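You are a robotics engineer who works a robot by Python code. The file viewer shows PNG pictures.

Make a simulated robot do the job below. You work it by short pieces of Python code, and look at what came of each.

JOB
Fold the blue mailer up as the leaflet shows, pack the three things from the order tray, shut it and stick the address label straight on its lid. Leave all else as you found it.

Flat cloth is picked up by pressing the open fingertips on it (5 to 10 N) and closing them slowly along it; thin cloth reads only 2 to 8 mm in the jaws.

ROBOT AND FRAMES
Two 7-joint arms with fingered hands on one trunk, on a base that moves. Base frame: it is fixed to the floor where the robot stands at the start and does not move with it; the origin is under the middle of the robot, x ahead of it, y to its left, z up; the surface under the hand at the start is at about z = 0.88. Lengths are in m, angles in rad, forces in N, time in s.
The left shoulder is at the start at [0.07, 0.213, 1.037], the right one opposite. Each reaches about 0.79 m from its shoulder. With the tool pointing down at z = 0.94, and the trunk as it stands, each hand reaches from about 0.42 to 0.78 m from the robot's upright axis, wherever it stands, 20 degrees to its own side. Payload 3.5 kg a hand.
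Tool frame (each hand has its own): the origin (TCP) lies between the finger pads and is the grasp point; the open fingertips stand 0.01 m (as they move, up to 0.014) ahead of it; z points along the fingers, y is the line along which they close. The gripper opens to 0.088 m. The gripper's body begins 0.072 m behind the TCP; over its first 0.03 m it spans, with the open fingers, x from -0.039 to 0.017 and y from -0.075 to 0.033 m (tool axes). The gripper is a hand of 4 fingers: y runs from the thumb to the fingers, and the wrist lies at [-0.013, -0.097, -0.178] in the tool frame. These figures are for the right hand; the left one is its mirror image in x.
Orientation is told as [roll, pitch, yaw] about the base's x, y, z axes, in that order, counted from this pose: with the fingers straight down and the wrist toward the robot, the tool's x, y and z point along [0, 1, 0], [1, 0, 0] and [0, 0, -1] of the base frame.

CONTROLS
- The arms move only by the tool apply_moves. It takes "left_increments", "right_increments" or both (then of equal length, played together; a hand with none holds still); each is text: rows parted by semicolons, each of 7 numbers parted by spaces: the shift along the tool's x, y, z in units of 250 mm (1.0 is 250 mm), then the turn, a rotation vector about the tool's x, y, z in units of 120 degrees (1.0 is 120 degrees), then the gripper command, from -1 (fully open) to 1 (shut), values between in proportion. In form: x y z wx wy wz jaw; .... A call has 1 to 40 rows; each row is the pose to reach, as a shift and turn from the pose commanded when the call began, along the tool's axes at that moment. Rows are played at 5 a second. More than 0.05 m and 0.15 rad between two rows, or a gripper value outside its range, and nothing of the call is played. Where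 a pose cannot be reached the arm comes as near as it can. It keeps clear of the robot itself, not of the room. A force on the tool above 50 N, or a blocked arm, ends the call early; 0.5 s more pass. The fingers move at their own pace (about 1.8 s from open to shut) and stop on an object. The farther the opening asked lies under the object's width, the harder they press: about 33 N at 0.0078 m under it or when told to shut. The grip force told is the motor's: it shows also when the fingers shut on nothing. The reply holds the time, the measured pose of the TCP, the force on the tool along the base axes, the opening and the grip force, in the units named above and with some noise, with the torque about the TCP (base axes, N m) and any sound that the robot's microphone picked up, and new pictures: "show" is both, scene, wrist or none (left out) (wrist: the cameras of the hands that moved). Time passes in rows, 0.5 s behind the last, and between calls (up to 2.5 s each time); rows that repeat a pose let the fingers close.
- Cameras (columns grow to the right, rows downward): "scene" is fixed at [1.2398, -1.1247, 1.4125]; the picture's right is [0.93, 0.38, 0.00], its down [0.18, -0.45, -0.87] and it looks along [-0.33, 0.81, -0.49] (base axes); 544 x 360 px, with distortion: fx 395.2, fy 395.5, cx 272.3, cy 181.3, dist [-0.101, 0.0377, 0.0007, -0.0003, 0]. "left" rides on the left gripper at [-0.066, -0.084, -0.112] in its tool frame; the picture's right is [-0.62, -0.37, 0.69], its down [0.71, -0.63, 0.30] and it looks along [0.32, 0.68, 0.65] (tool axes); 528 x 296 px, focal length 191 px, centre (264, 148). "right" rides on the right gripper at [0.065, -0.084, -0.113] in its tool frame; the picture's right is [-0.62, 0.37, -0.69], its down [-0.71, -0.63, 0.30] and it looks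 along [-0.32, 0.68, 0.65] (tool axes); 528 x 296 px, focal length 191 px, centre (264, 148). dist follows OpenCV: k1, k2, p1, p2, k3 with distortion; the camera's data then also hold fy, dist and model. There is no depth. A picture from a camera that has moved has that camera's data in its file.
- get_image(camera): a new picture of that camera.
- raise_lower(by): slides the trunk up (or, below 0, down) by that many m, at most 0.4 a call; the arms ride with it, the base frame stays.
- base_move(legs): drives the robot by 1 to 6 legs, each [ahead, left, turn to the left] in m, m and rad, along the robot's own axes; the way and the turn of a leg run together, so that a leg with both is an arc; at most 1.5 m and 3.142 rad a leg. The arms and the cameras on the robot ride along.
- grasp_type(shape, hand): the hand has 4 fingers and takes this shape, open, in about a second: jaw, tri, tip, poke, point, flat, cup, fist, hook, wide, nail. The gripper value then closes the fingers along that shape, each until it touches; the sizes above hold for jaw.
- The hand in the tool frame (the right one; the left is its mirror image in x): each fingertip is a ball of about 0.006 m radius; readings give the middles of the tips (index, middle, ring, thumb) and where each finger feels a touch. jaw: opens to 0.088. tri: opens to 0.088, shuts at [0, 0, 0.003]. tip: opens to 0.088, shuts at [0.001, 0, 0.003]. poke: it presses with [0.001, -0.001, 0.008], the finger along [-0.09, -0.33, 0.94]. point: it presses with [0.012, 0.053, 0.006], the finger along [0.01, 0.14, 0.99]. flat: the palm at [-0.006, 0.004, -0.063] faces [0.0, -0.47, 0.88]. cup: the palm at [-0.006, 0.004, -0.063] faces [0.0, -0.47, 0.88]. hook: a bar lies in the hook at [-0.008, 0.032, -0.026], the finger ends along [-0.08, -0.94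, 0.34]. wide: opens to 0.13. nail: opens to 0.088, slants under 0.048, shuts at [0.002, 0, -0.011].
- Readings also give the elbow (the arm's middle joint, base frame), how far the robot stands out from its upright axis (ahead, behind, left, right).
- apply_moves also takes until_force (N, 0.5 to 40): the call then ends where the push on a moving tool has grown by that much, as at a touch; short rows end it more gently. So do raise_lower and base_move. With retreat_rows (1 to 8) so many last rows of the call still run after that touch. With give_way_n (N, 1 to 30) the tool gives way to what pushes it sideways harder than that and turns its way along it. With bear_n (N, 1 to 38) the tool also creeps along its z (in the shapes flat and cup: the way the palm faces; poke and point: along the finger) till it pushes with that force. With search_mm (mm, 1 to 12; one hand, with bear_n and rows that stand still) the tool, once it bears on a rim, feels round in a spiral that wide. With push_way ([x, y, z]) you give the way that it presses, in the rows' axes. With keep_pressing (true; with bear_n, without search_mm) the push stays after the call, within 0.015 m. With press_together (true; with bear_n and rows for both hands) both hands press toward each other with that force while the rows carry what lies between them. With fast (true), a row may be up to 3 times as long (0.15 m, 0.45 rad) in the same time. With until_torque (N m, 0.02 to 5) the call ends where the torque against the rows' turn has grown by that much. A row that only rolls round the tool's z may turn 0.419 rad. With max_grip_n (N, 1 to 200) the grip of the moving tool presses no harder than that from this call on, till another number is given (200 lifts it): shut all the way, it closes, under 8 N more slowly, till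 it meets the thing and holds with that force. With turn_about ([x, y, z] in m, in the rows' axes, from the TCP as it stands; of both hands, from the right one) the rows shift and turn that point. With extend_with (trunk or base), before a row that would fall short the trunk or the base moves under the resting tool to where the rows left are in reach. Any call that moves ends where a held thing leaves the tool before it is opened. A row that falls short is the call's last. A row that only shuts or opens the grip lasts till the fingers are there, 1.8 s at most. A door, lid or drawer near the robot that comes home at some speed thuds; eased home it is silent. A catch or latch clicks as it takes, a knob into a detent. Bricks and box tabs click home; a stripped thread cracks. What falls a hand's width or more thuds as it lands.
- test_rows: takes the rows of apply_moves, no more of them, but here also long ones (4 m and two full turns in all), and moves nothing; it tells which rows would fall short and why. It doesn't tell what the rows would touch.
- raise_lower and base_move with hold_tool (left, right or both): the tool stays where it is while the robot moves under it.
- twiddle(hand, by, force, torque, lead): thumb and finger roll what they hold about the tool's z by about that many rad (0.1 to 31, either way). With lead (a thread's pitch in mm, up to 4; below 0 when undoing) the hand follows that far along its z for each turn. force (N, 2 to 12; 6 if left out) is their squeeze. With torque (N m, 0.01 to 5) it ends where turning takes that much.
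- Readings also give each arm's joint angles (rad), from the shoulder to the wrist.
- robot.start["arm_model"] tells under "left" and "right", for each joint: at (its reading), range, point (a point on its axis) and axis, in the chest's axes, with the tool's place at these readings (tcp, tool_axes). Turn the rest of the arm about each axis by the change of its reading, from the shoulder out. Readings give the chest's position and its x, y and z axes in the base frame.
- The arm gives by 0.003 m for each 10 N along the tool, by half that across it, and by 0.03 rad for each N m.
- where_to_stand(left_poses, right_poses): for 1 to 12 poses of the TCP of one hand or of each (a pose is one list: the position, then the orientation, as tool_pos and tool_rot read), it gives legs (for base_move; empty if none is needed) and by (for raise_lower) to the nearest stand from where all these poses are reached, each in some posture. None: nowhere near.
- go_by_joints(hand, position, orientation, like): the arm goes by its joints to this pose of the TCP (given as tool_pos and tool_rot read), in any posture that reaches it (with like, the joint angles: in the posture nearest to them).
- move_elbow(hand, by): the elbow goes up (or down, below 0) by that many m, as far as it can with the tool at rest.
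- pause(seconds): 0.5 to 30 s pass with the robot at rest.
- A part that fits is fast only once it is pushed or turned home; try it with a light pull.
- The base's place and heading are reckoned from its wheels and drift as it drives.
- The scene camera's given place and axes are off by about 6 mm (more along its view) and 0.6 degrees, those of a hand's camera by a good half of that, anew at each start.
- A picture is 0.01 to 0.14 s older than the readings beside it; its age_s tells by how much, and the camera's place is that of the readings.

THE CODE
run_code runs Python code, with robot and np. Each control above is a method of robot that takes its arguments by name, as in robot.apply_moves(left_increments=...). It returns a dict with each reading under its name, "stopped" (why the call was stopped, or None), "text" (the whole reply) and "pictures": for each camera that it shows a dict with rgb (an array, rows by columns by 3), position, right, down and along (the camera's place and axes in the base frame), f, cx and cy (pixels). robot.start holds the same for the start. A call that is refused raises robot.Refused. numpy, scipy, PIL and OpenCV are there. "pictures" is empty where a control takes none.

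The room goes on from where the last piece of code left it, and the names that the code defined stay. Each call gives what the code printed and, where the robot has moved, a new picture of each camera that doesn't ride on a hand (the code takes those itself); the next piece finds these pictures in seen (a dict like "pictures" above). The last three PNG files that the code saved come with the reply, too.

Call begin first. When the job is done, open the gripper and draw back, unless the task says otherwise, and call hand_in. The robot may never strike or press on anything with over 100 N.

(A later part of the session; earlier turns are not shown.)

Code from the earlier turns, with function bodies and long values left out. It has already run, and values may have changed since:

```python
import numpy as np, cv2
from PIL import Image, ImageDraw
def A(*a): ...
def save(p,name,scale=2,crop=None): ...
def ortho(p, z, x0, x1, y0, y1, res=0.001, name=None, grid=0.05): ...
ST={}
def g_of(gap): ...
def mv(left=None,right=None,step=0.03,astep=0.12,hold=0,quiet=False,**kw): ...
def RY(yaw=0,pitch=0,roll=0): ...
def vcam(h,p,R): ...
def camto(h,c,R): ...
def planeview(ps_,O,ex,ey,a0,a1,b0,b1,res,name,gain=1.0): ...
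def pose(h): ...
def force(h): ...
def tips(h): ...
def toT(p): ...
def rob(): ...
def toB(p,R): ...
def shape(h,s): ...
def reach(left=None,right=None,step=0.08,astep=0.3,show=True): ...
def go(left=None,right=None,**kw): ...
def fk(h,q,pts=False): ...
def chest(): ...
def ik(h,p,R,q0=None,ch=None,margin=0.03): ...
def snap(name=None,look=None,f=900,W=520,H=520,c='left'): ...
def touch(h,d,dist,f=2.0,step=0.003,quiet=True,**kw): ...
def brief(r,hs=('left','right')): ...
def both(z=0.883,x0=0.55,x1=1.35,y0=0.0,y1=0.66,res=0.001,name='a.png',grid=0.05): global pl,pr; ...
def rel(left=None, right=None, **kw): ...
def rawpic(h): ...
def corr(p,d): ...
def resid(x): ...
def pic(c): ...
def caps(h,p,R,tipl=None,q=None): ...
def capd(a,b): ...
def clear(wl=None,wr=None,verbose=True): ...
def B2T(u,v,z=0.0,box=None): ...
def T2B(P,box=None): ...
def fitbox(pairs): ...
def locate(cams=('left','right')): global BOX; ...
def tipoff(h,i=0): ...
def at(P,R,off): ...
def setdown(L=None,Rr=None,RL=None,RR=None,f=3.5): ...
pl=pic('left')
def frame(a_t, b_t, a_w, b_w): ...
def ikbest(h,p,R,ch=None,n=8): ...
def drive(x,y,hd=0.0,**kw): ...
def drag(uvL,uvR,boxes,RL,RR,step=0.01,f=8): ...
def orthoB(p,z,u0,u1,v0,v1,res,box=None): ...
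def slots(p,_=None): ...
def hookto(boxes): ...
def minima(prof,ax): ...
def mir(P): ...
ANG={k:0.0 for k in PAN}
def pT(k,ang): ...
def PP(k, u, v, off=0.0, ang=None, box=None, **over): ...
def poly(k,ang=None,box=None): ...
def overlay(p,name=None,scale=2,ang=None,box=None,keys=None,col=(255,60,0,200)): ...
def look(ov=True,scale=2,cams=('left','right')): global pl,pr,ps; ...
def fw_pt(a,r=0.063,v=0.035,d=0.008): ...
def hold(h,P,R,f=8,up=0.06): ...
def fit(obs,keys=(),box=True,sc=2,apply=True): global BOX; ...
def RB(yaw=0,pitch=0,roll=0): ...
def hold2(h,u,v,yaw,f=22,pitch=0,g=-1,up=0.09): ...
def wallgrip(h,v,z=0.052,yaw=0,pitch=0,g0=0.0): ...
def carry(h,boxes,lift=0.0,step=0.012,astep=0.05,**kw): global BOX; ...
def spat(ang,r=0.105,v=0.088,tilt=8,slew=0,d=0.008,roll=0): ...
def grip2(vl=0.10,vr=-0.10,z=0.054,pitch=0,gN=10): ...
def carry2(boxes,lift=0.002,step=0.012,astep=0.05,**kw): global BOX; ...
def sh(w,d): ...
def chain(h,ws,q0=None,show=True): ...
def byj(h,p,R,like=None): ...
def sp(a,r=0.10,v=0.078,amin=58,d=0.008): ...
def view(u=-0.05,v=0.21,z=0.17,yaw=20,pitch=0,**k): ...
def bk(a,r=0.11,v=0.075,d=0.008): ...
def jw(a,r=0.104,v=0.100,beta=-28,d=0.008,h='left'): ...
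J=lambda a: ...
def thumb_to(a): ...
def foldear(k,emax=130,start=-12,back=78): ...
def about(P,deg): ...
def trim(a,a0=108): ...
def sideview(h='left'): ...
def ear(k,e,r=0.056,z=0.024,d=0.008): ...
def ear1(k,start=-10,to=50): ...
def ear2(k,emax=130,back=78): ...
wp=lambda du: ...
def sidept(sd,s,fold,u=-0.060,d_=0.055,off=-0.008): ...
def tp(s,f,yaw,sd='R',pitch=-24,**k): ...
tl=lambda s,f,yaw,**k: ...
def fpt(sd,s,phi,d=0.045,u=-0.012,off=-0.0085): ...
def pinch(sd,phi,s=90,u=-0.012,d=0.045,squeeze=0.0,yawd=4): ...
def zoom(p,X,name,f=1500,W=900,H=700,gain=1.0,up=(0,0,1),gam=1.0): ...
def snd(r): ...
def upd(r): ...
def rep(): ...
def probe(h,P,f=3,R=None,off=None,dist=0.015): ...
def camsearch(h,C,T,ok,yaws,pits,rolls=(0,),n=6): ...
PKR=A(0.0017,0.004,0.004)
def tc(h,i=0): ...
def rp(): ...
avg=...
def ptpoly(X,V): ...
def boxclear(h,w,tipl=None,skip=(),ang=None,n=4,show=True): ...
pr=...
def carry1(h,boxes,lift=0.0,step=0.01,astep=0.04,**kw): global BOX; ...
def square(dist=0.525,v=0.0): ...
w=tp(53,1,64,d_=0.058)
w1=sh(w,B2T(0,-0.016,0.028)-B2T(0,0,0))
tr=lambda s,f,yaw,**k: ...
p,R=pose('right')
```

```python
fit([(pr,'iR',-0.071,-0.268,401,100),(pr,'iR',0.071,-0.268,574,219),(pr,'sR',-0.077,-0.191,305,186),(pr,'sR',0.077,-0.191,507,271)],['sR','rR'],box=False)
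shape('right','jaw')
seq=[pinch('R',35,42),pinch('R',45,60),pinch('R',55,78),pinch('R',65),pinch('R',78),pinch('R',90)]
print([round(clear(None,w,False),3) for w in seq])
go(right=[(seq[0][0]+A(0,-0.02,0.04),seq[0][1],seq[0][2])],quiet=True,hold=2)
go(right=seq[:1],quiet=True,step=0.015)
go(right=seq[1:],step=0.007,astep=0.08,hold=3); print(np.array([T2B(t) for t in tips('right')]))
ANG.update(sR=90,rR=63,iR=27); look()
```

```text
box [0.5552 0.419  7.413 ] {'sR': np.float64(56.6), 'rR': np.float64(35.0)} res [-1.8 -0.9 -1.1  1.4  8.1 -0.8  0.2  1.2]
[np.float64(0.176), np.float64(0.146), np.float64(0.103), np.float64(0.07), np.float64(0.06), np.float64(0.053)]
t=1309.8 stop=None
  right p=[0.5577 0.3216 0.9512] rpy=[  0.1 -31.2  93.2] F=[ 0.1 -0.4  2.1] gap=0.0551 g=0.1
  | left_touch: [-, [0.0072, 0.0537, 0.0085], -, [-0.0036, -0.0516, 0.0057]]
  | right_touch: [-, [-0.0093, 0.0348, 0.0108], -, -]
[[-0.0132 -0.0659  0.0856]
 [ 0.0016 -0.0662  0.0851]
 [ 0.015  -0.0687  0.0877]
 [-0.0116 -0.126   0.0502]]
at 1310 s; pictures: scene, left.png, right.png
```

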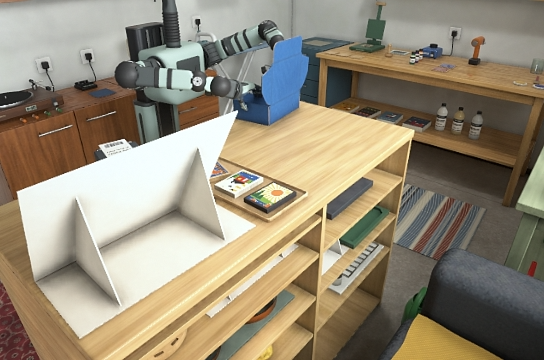

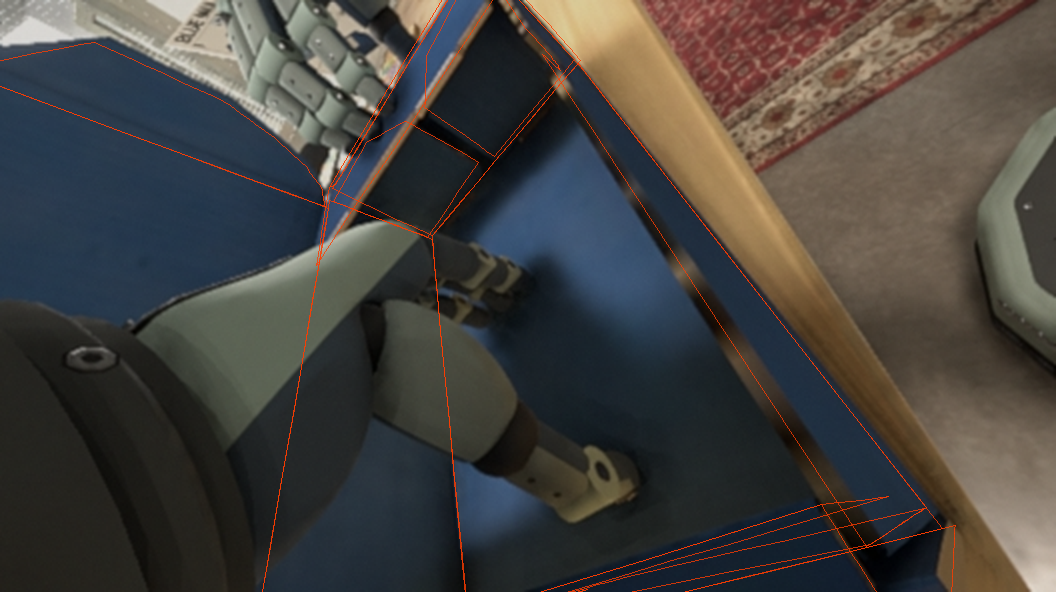

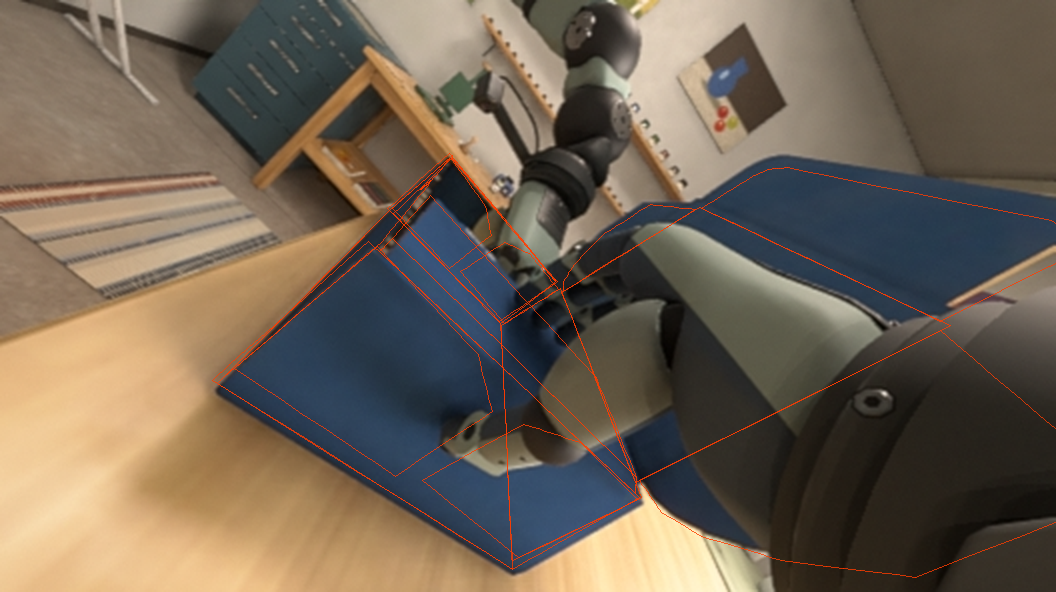

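```python
r=go(right=[pinch('R',phi,squeeze=0.001,u=-0.006) for phi in (105,120,135)],step=0.006,hold=1)
r=go(right=[pinch('R',phi,squeeze=0.001,u=0.0) for phi in (150,160,168)],step=0.005,hold=2,max_grip_n=7)
print([T2B(t).round(4) for t in tips('right')])
r=go(right=[(B2T(0.0,-0.1135,0.026),RB(89,0),g_of(0.014))],step=0.002,hold=2)
r=mv(right=[(None,None,1.0)],hold=4,max_grip_n=7)
ANG.update(rR=90,iR=90)
print([T2B(t).round(4) for t in tips('right')])
look(ov=False)
q=zoom(pl,B2T(-0.02,-0.11,0.03),'a.png',f=1200,gain=2.5,gam=0.8)
```

```text
t=1314.4 stop=None
  right p=[0.5616 0.3179 0.9284] rpy=[  0.  -13.1  93.3] F=[ 0.2 -2.7  6.2] gap=0.0381 g=3.1
  | left_touch: [-, [0.0074, 0.0531, 0.0097], -, [-0.004, -0.0518, 0.0081]]
  | right_touch: [[0.0054, 0.0214, 0.0064], [-0.0087, 0.0221, 0.0055], [-0.0229, 0.0203, 0.0023], [0.0001, -0.0195, 0.0033]]
t=1316.4 stop=None
  right p=[0.5693 0.3113 0.9127] rpy=[ 0.1 -1.6 93.5] F=[-2.2 -1.5  2.2] gap=0.0272 g=7.3
  | left_touch: [-, [0.007, 0.0522, 0.0093], -, [-0.0044, -0.052, 0.0071]]
  | right_touch: [[0.005, 0.0133, 0.0039], [-0.0083, 0.0141, 0.0039], -, [0.0008, -0.0121, 0.0017]]
[array([-0.0036, -0.0909,  0.0288]), array([ 0.0109, -0.0905,  0.0297]), array([ 0.0249, -0.0904,  0.0332]), array([-0.002 , -0.1245,  0.0295])]
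t=1318.0 stop=None
  right p=[0.5676 0.3099 0.912 ] rpy=[-0.6 -0.3 96.4] F=[-1.3  4.5 11.4] gap=0.0252 g=7.4
  | left_touch: [-, [0.0072, 0.0535, 0.0094], -, [-0.0037, -0.0505, 0.0064]]
  | right_touch: [[0.0036, 0.0156, 0.0042], [-0.0088, 0.0155, 0.0036], [-0.0228, 0.0138, 0.0017], [0.0007, -0.011, 0.0015]]
t=1319.2 stop=None
  right p=[0.568  0.3099 0.9118] rpy=[-0.5 -0.3 96.4] F=[-1.   5.5  9.7] gap=0.0251 g=6.8
  | left_touch: [-, [0.0072, 0.0527, 0.0084], -, [-0.0043, -0.0512, 0.007]]
  | right_touch: [[0.0053, 0.0148, 0.0042], [-0.0083, 0.0149, 0.0043], [-0.0238, 0.0131, 0.0008], [0.0007, -0.0113, 0.0024]]
[array([-0.006 , -0.0923,  0.0282]), array([ 0.0083, -0.0914,  0.0282]), array([ 0.0221, -0.0921,  0.031 ]), array([-0.0021, -0.1256,  0.0279])]
at 1320 s; pictures: scene, left.png, right.png, a.png
```

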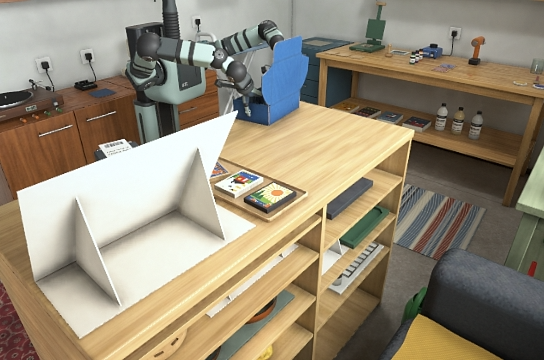

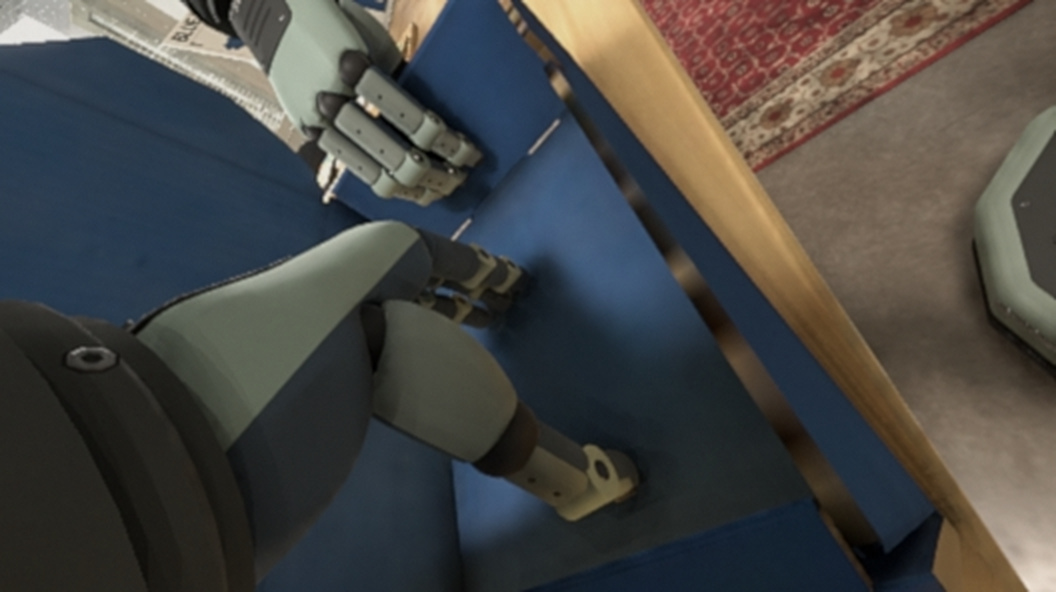

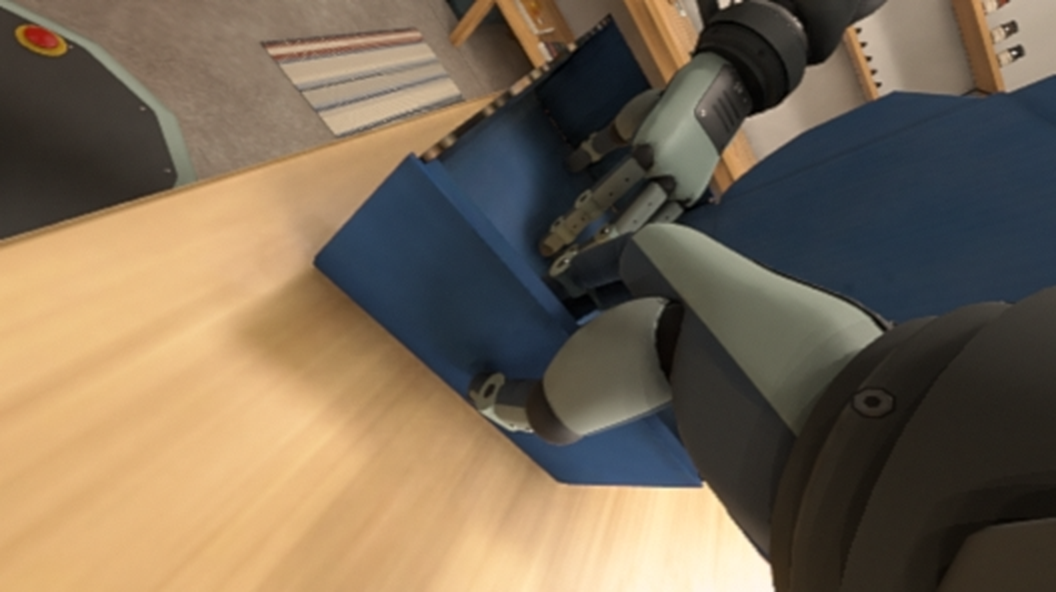

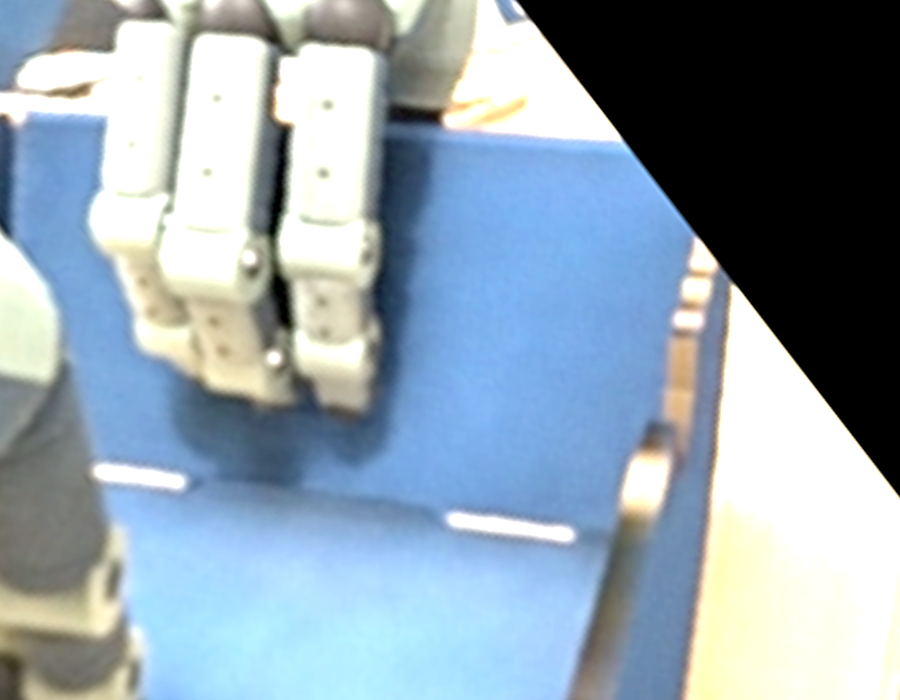

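```python
def rq(h='right'):
    print(h[0],[float(T2B(t).round(4)[1]) for t in tips(h)],'touch',[None if tc(h,i) is None else float(tc(h,i)[1]) for i in range(4)],force(h).round(1),ST[h+'_gripper_force'])
r=rel(right=(0,0.002,0.003),hold=3,quiet=True); rq()
for gN in (9,11,13,16,19):
    r=mv(right=[(None,None,1.0)],hold=5,max_grip_n=gN,quiet=True); rq()
    if 'click' in r['text'] or T2B(tips('right')[1])[1]-T2B(tips('right')[3])[1]<0.021: break
look(ov=False,cams=('left',))
q=zoom(pl,B2T(-0.02,-0.11,0.03),'a.png',f=1200,gain=2.5,gam=0.8)
```

```text
r [-0.0916, -0.092, -0.0921, -0.1255] touch [-0.0956, -0.0962, -0.0965, -0.12] [-2.4  2.4  6.4] 7.3
r [-0.0916, -0.092, -0.0921, -0.1255] touch [-0.0975, -0.0963, -0.0974, -0.1201] [-2.2  2.6  6.1] 9.0
r [-0.0942, -0.0933, -0.0938, -0.1249] touch [-0.0968, -0.0973, -0.0967, -0.1212] [-1.8  1.5  6.9] 10.6
r [-0.0921, -0.092, -0.0925, -0.1236] touch [-0.0949, -0.0957, -0.0963, -0.1197] [-3.   1.9  6.6] 12.7
r [-0.0921, -0.0921, -0.0927, -0.1237] touch [-0.0956, -0.0959, -0.0965, -0.1198] [-3.   2.2  6.5] 16.1
r [-0.0923, -0.0918, -0.0929, -0.124] touch [-0.0961, -0.0961, -0.0973, -0.1205] [-2.2  2.1  6.7] 18.9
at 1330 s; pictures: scene, left.png, a.png
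```

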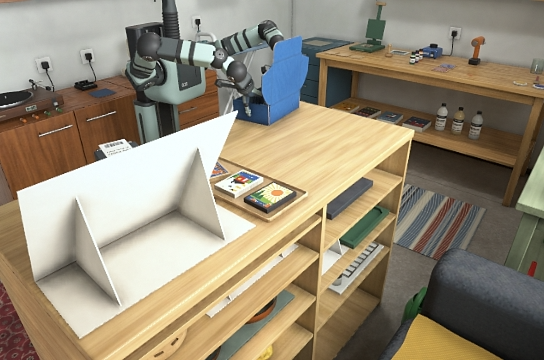

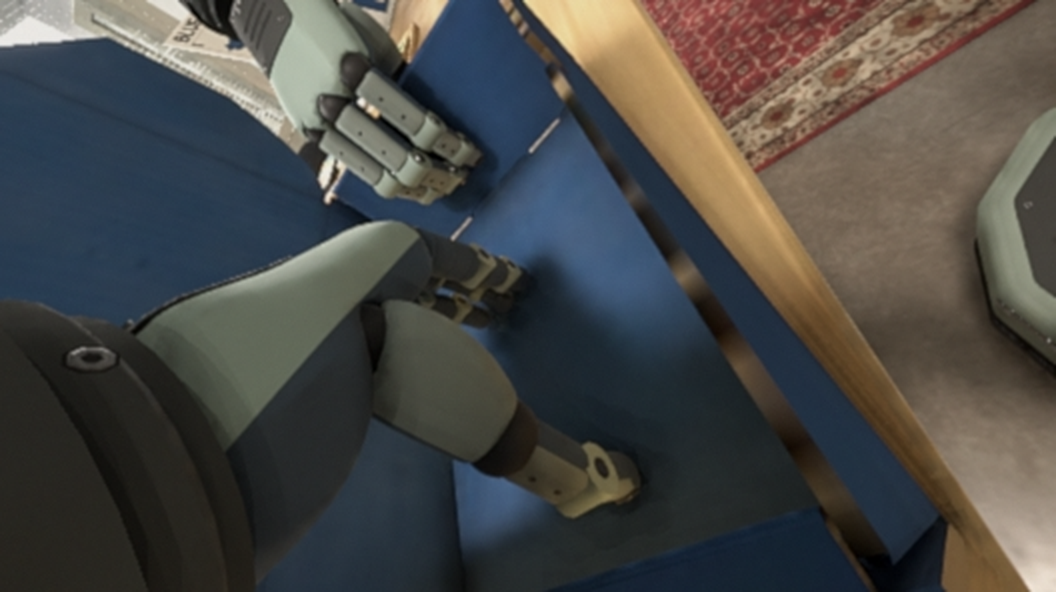

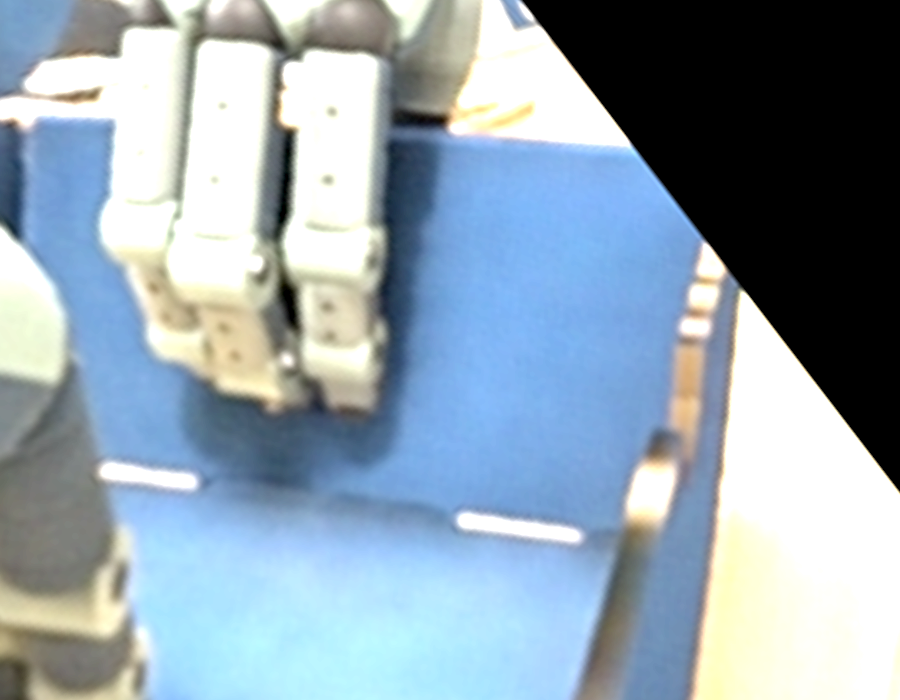

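```python
r=mv(right=[(None,None,1.0)],hold=3,max_grip_n=9,quiet=True); rq()
for i in range(8):
    r=rel(right=(0,0.0005,0.0015),hold=2,quiet=True); rq()
    if 'click' in r['text'] or T2B(tips('right')[1])[1]-T2B(tips('right')[3])[1]<0.021 or force('right')[2]<-7: break
look(ov=False,cams=('left',))
q=zoom(pl,B2T(-0.02,-0.11,0.03),'a.png',f=1200,gain=2.5,gam=0.8)
```

```text
r [-0.0921, -0.0921, -0.0919, -0.1238] touch [-0.0959, -0.0959, -0.0973, -0.1204] [-1.4  1.5  7.3] 9.9
r [-0.092, -0.092, -0.0918, -0.1258] touch [-0.0967, -0.0961, -0.0976, -0.1194] [-1.3  1.9  3.8] 8.7
r [-0.092, -0.092, -0.0918, -0.1258] touch [-0.0966, -0.0959, -0.0979, -0.1196] [-1.1  1.6  4. ] 9.1
r [-0.094, -0.0927, -0.0928, -0.1255] touch [-0.0965, -0.0969, -0.096, -0.1203] [-1.9 -0.1  1.9] 8.7
r [-0.093, -0.0927, -0.0928, -0.1254] touch [-0.0969, -0.0959, -0.0975, -0.1205] [-2.1  0.5  0.8] 8.9
r [-0.0935, -0.0924, -0.0925, -0.1235] touch [-0.0972, -0.0974, None, -0.12] [-2.2  0.1 -0.2] 8.9
r [-0.0959, -0.094, -0.0937, -0.1248] touch [-0.099, -0.0993, None, -0.1205] [ 0.7 -1.3  0.5] 8.9
r [-0.0952, -0.0933, -0.094, -0.1241] touch [-0.0979, -0.0987, None, -0.1205] [ 0.3 -3.  -0.6] 8.7
r [-0.0952, -0.0946, -0.0937, -0.125] touch [-0.0984, -0.0997, None, -0.1214] [ 0.6 -4.5  0.4] 9.3
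at 1340 s; pictures: scene, left.png, a.png
```

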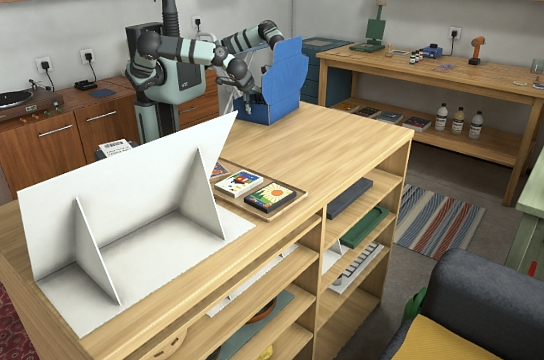

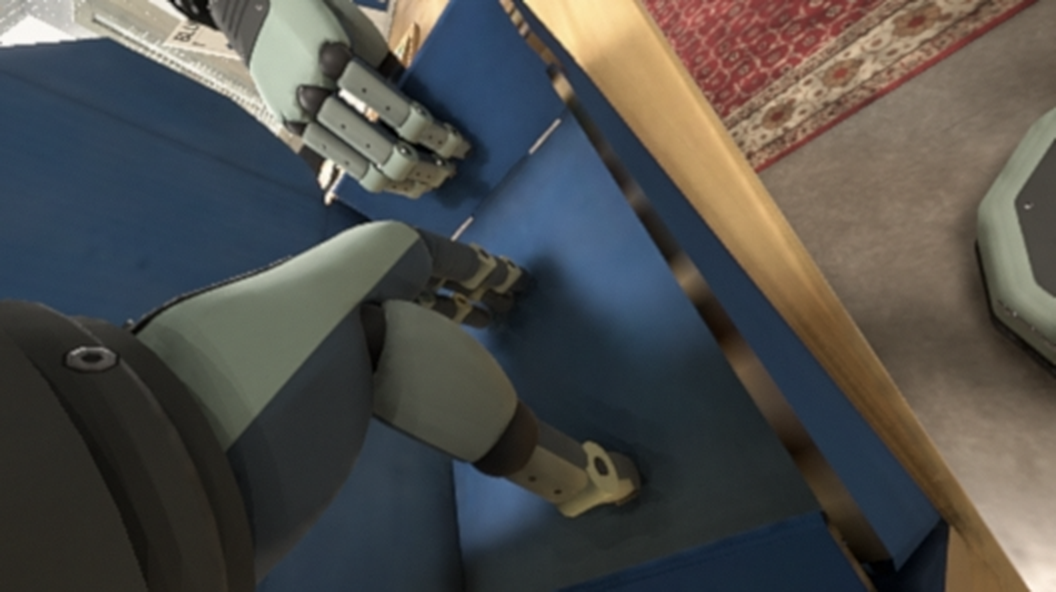

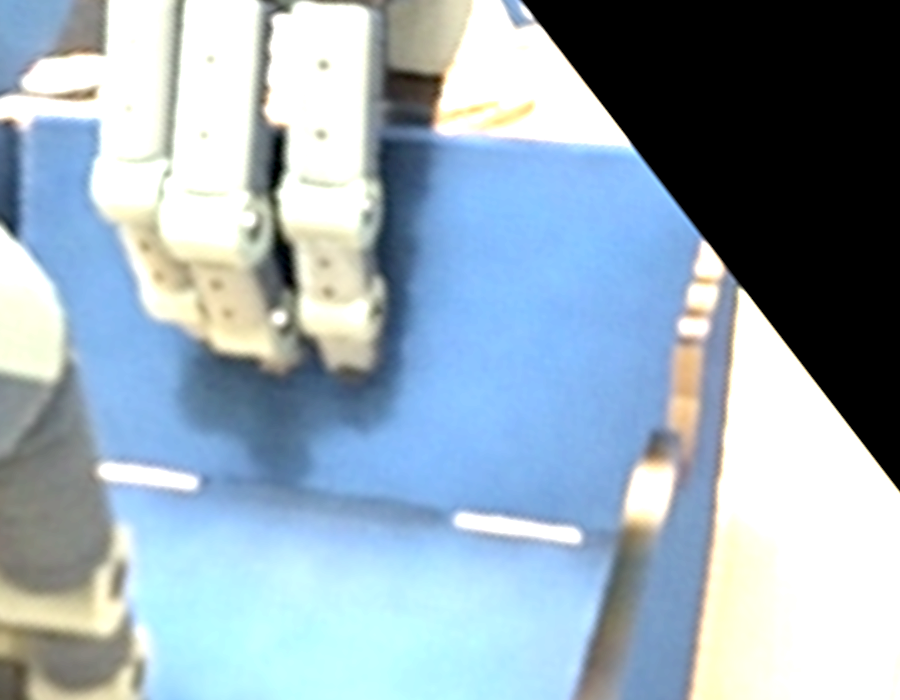

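```python
r=mv(right=[(None,None,g_of(0.042))],hold=4,quiet=True); rq()
r=go(right=[(B2T(0.0,-0.103,0.028),RB(89,0)),(B2T(0.0,-0.103,0.0155),RB(89,0))],step=0.004,hold=1,until_force=5,quiet=True); rq()
r=mv(right=[(None,None,1.0)],hold=7,max_grip_n=7,quiet=True); rq(); print(T2B(pose('right')[0]))
for gN in (12,16,20,24,28,33):
    r=mv(right=[(None,None,1.0)],hold=5,max_grip_n=gN,quiet=True); rq()
    if 'click' in r['text'] or T2B(tips('right')[1])[1]-T2B(tips('right')[3])[1]<0.021: break
look(ov=False,cams=('left',))
q=zoom(pl,B2T(-0.02,-0.11,0.03),'a.png',f=1200,gain=2.5,gam=0.8)
```

```text
r [-0.0806, -0.0816, -0.0792, -0.1347] touch [-0.0851, -0.0853, None, None] [0.2 0.3 1.4] 0.1
r [-0.0753, -0.0757, -0.0745, -0.13] touch [-0.08, None, None, None] [0.8 0.1 0.4] 0.2
r [-0.0867, -0.0858, -0.086, -0.125] touch [-0.0914, -0.0922, None, -0.1208] [-0.  -4.6 -0.2] 7.1
[ 0.0002 -0.1054  0.0179]
r [-0.0887, -0.088, -0.0878, -0.1237] touch [-0.0927, -0.0915, -0.0932, -0.1189] [ 0.3 -5.9  0.5] 12.1
r [-0.0904, -0.0891, -0.0899, -0.1236] touch [-0.0929, -0.0938, -0.0938, -0.1213] [-0.4 -6.7 -0.7] 16.4
r [-0.0909, -0.0911, -0.0919, -0.124] touch [-0.0948, -0.0952, -0.0954, -0.1203] [ 1. -8.  0.] 20.7
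r [-0.0943, -0.0932, -0.0941, -0.1238] touch [-0.0974, -0.097, -0.0973, -0.1202] [ 0.5 -9.8  0.4] 23.9
r [-0.0951, -0.0954, -0.0949, -0.1212] touch [-0.0985, -0.0996, -0.1, -0.1183] [ 0.9 -8.8  0. ] 27.8
  !! heard: click, click
r [-0.1011, -0.1005, -0.1, -0.1177] touch [-0.1045, -0.1042, -0.1041, -0.1132] [ -0.8 -10.6  -0.2] 33.4
at 1359 s; pictures: scene, left.png, a.png
```

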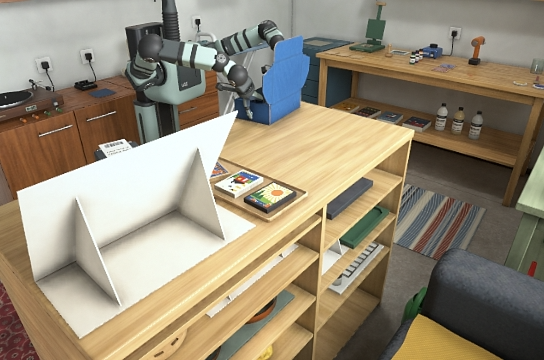

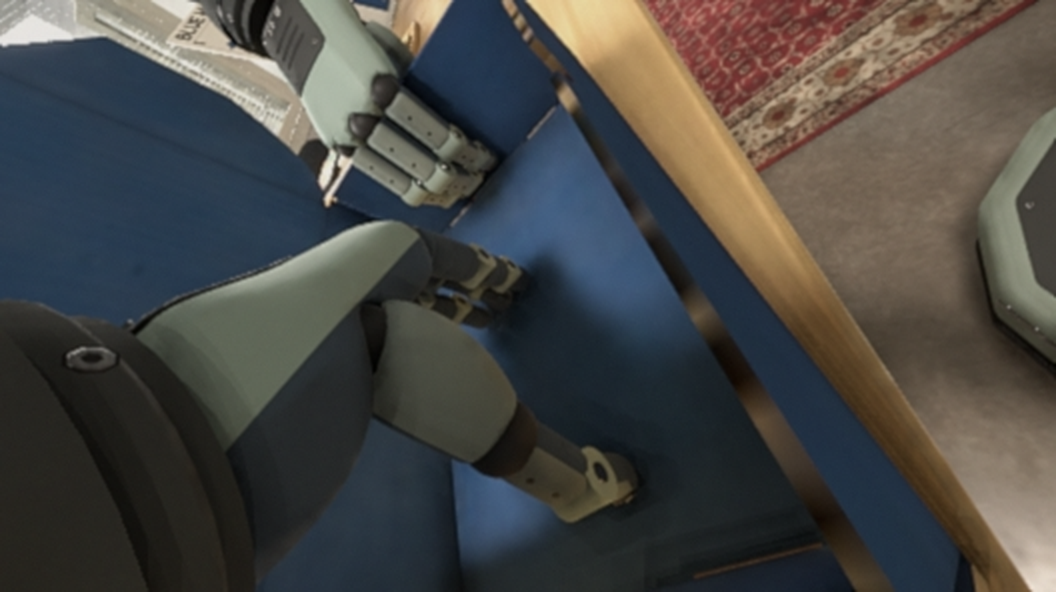

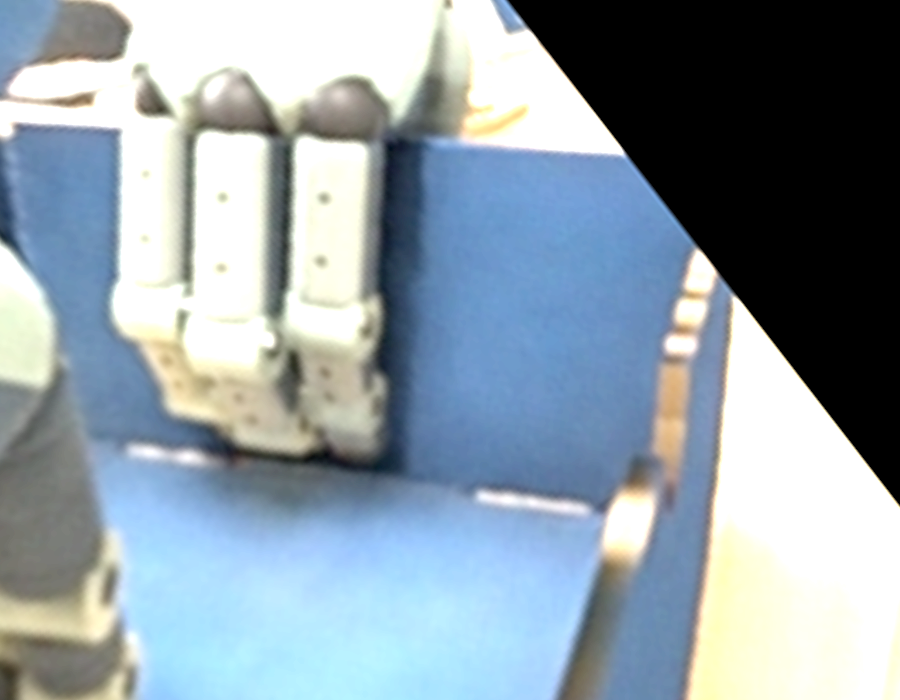

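```python
r=rel(right=(0,-0.004,0),hold=2,quiet=True); rq()
r=mv(right=[(None,None,g_of(0.036))],hold=5,quiet=True); rq()
pa=avg('left',4); zoom(pa,B2T(-0.02,-0.11,0.02),'a.png',f=1600,gain=2.0,gam=0.8,H=400)
r=rel(right=(0,0,0.09),step=0.012,quiet=True,until_force=4)
r=rel(left=(0,0,0.03),step=0.006,quiet=True)
go(right=[(B2T(-0.04,-0.17,0.17),RB(55,0))],left=[(B2T(-0.01,0.05,0.12),RB(-75,0)),(B2T(-0.04,0.17,0.17),RB(-55,0))],quiet=True,hold=2)
look()
```

```text
!! heard: click, click, click, click, click, click
r [-0.1009, -0.0997, -0.0989, -0.1155] touch [-0.1033, -0.1031, -0.1033, -0.1125] [-1.7 -1.2  0.4] 33.0
  !! heard: click, click, click, click
r [-0.0827, -0.0828, -0.0819, -0.1315] touch [None, None, None, None] [ 0.  -0.4 -0.3] 0.0
at 1376 s; pictures: scene, a.png, left.png, right.png
```

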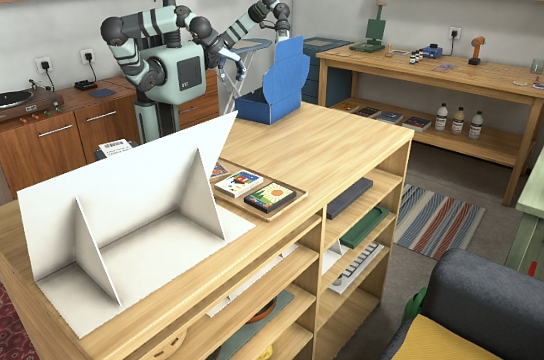

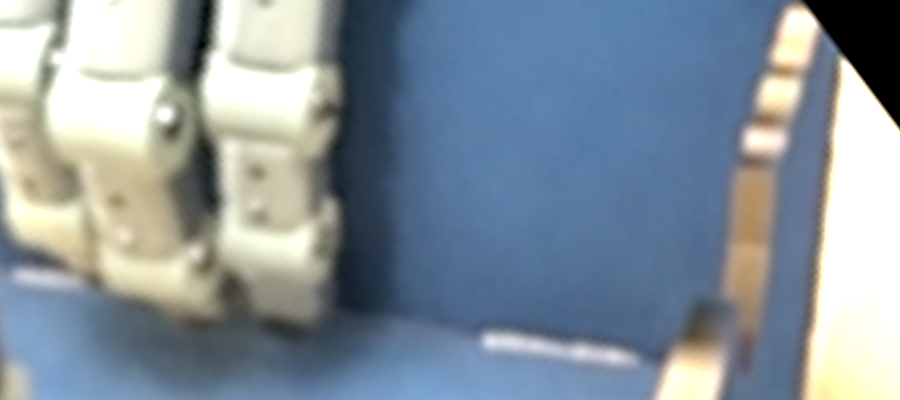

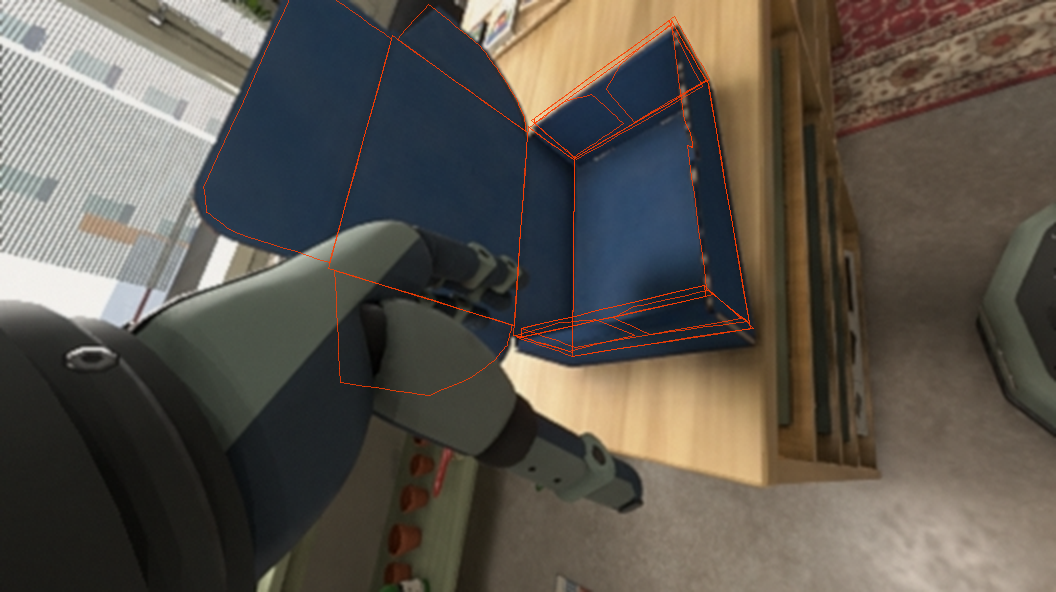

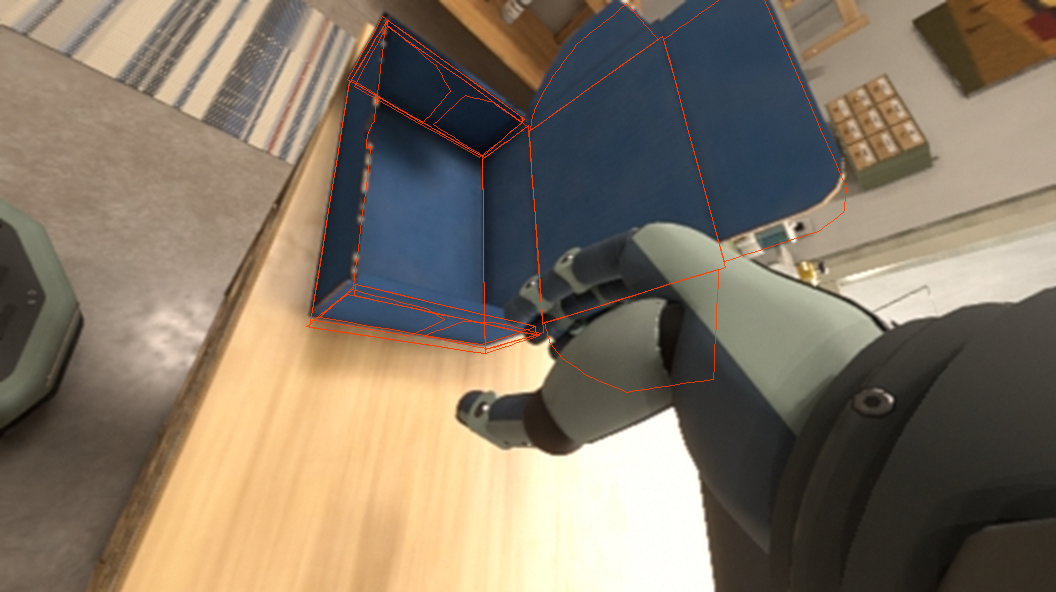

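```python
fit([(pl,'sL',-0.077,0.118,757,342),(pl,'sL',0.077,0.118,574,366),(pl,'sL',-0.077,0.191,714,311),(pl,'sR',-0.077,-0.191,674,25),(pr,'sL',-0.077,0.191,385,13),(pr,'sR',-0.077,-0.118,311,318),(pr,'sR',0.077,-0.118,485,346)],keys=(),box=True)
shape('left','poke'); shape('right','poke')
def tabview(h,name):
    s=1 if h=='right' else -1
    R2=RB(62*s,-8); P2=B2T(0.03,0.018*s,0.02)
    p0,R0_=pose(h)
    if boxclear(h,(P2,R2),skip=('floor',))<0.004: return
    go(**{h:[(P2+A(-0.01,0,0.11),R2),(P2,R2)]},quiet=True,step=0.02,hold=2)
    pa=avg(h,4); zoom(pa,B2T(-0.0,0.11*s,0.003),name,f=1500,gain=3.0,gam=0.8,H=400); print(T2B(pa['position']))
    go(**{h:[(P2+A(-0.01,0,0.11),R2),(p0,R0_)]},quiet=True,step=0.025)
tabview('left','a.png'); tabview('right','b.png')
```

```text
box [0.555  0.4278 7.5627] {} res [-1.1 -0.8 -1.  -0.2  0.1 -0.6 -0.  -0.1 -0.2 -1.4 -0.2 -1.4  0.5 -0.7]
left ik 0.000 [(0.01, 'f2a', 'B'), (0.011, 'f2b', 'B'), (0.014, 'f2a', 'lid'), (0.014, 'palm2', 'lid')]
[-0.0714  0.0399  0.118 ]
right ik 0.000 [(0.01, 'f2a', 'B'), (0.011, 'f2b', 'B'), (0.014, 'f2a', 'lid'), (0.014, 'palm2', 'lid')]
[-0.0704 -0.0413  0.1233]
at 1393 s; pictures: scene, a.png, b.png
```

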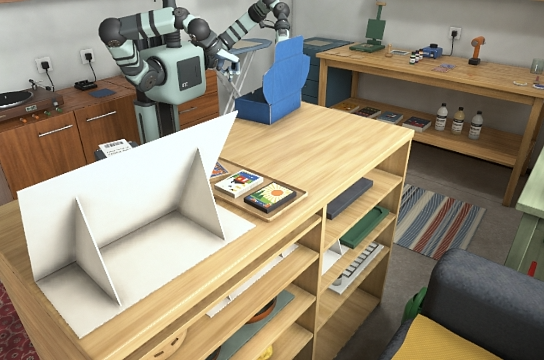

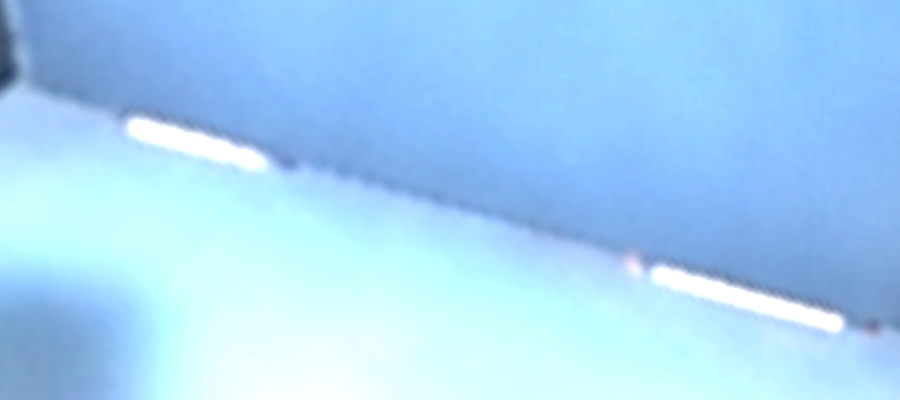

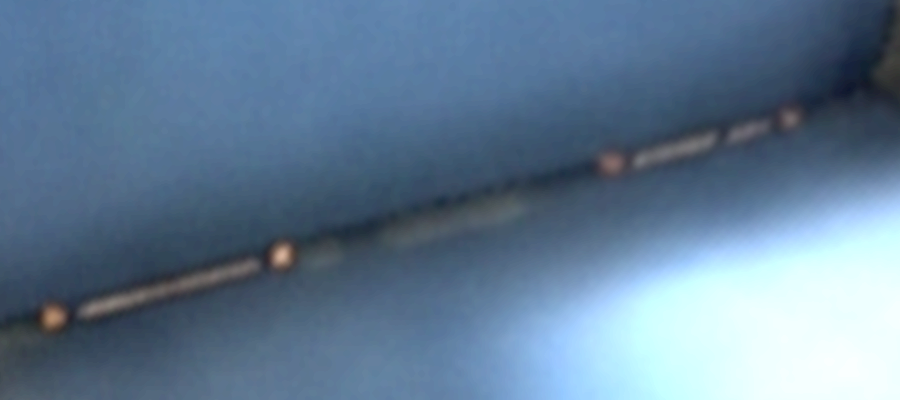

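```python
shape('left','jaw')
go(left=[(B2T(-0.012,0.08,0.14),RB(-75,0),-1)],quiet=True)
hold2('left',-0.005,0.040,-78,f=15,up=0.12)
R=RB(10,-25); w=at(B2T(-0.01,-0.1125,0.095),R,PKR); clear(None,w)
go(right=[sh(w,(-0.01,-0.02,0.03)),w],step=0.02,hold=2,quiet=True)
r=touch('right',A(0,0,-1),0.022,3,0.0015); print(T2B(tips('right')[0]),tc('right'))
R=pose('right')[1]
for f in (8,14):
    r=rel(right=(0,0,0),hold=8,bear_n=f,push_way=list(R.T@A(0,0,-1)),keep_pressing=True,quiet=True); print(f,T2B(pose('right')[0]).round(4),T2B(tips('right')[0]).round(4),tc('right'),force('right').round(1))
    if tc('right') is None or tc('right')[2]<0.070: break
r=rel(right=(0,0,0.014),step=0.004,quiet=True)
r=touch('right',A(0,0,-1),0.015,3,0.001); print('again',T2B(tips('right')[0]),tc('right'))
r=rel(right=(0,0,0.03),step=0.01,quiet=True)
```

```text
t=1402.3 stop=None
  left p=[0.5457 0.4675 0.8918] rpy=[  0.7  -1.7 -70.8] F=[-3.3  5.3 15.8] gap=0.0813 g=0.0
  | left_touch: [-, [0.0071, 0.0523, 0.0099], -, [-0.0004, -0.0501, 0.006]]
left ik err 0.0000 q [ 2.05  0.55  1.16  1.6   0.66 -0.52 -1.59] lowest 0.043 th1
right ik err 0.0000 q [ 2.58  0.55  0.9   2.26  0.84  0.46 -0.14] lowest 0.109 th1
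hand-hand [(np.float64(0.105), 'f0a', 'f0b'), (np.float64(0.106), 'f0b', 'f0b'), (np.float64(0.109), 'f1a', 'f0b')]
[-0.0114 -0.1115  0.0797] [-0.009  -0.1122  0.0761]
8 [-0.0143 -0.1143  0.0813] [-0.0134 -0.1122  0.0794] [-0.0109 -0.1115  0.0754] [ 0.4 -0.6  7.9]
14 [-0.0158 -0.1152  0.0805] [-0.0133 -0.1129  0.0788] [-0.0106 -0.1122  0.0748] [-4.6  0.4 13.3]
again [-0.0123 -0.1126  0.0801] [-0.0128 -0.1126  0.0765]
at 1418 s; pictures: scene
```

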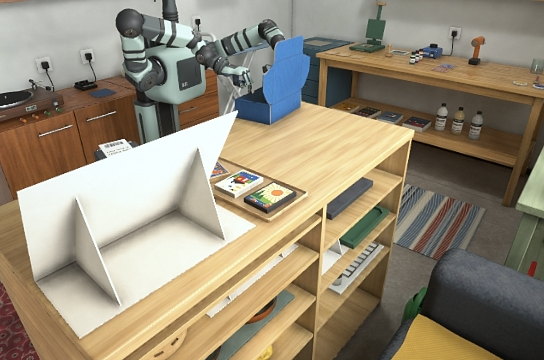

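```python
r=rel(left=(0,0,0.03),step=0.006,quiet=True)
go(right=[(B2T(-0.06,-0.17,0.17),RB(30,-10))],left=[(B2T(-0.01,0.05,0.12),RB(-75,0)),(B2T(-0.06,0.17,0.17),RB(-45,0))],quiet=True)
shape('right','jaw')
def RR(yaw=0,pitch=0,roll=0): return RY(rob()[2]+yaw,pitch,roll)
def R2T(a,l,z):
    c=rob(); h=np.radians(c[2]); return A(c[0]+a*np.cos(h)-l*np.sin(h),c[1]+a*np.sin(h)+l*np.cos(h),z)
go(left=[(R2T(0.44,0.2,1.08),RR(-25,-10))],right=[(R2T(0.44,-0.2,1.08),RR(25,-10))],quiet=True)
c=rob()
r=upd(robot.base_move(legs=[[0,0,float(np.radians(-c[2]))]])); print(rob())
drive(0.04,0.13,0); drive(0.13,0.13,0)
go(right=[(A(0.72,-0.04,1.07),RY(10,5))],left=[(A(0.70,0.17,1.07),RY(-50,0))],quiet=True,hold=2)
look(ov=False)
```

```text
[0.0373 0.3503 0.0686]
drive None [0.044  0.1349 0.355 ]
drive None [0.1276 0.132  0.2404]
at 1434 s; pictures: scene, left.png, right.png
```

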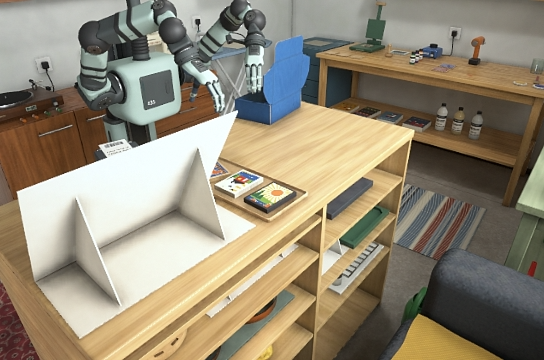

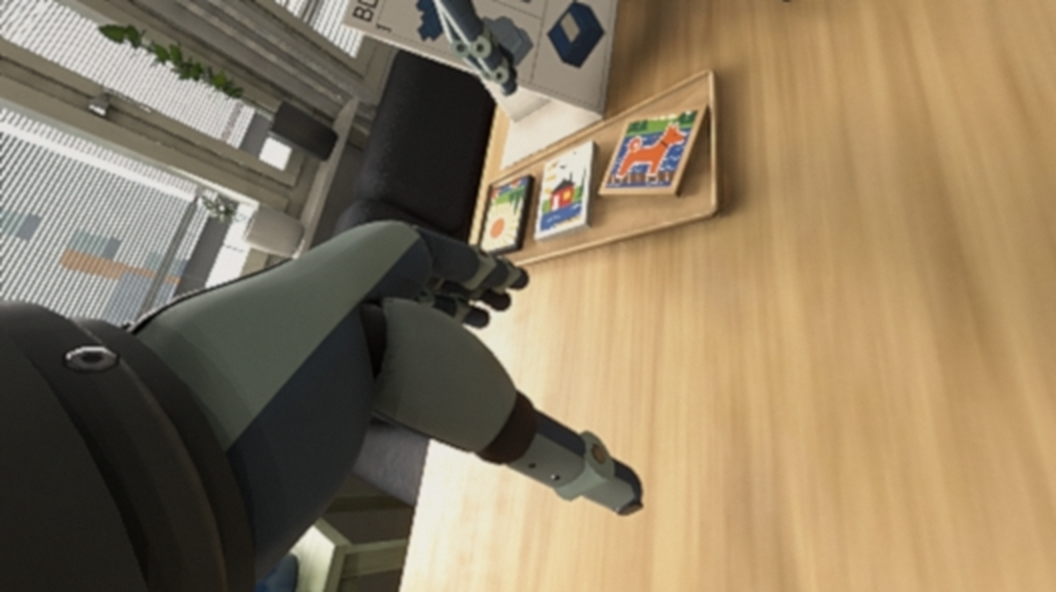

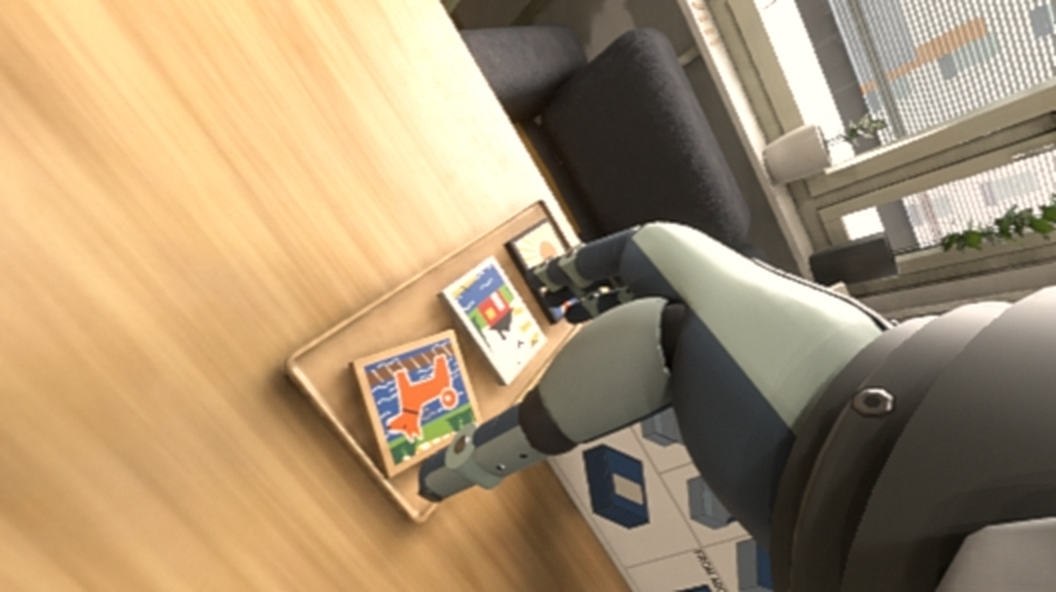

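```python
V=[pl,pr]
go(right=[(A(0.62,-0.10,1.08),RY(10,-5))],quiet=True)
for P,R in ((A(0.82,0.08,1.0),RY(-35,-15)),(A(0.88,0.02,1.02),RY(-10,-25))):
    if reach(left=[(P,R)]):
        mv(left=[(P,R)],quiet=True,hold=2); V.append(avg('left',3))
print(len(V))
for i,p in enumerate(V[2:]): save(p,'ab'[i]+'.png')
I=[ortho(p,0.905,0.66,1.10,-0.17,0.07,0.0007) for p in V[1:]]
W=Image.new('RGB',(sum(i.width for i in I),I[0].height)); x=0
for i in I: W.paste(i,(x,0)); x+=i.width
W.save('c.png')
```

```text
left hand would fall short: row 2 (row 2: the arm would meet the robot's body; short by 0.039 m and 0.209 rad; no clear posture reaches the last pose from here; it does with the base 0.1 m ahead and 0.0 to the left; with extend_with the robot looks for a place from which the rows are in reach)
3
at 1438 s; pictures: scene, a.png, c.png
```

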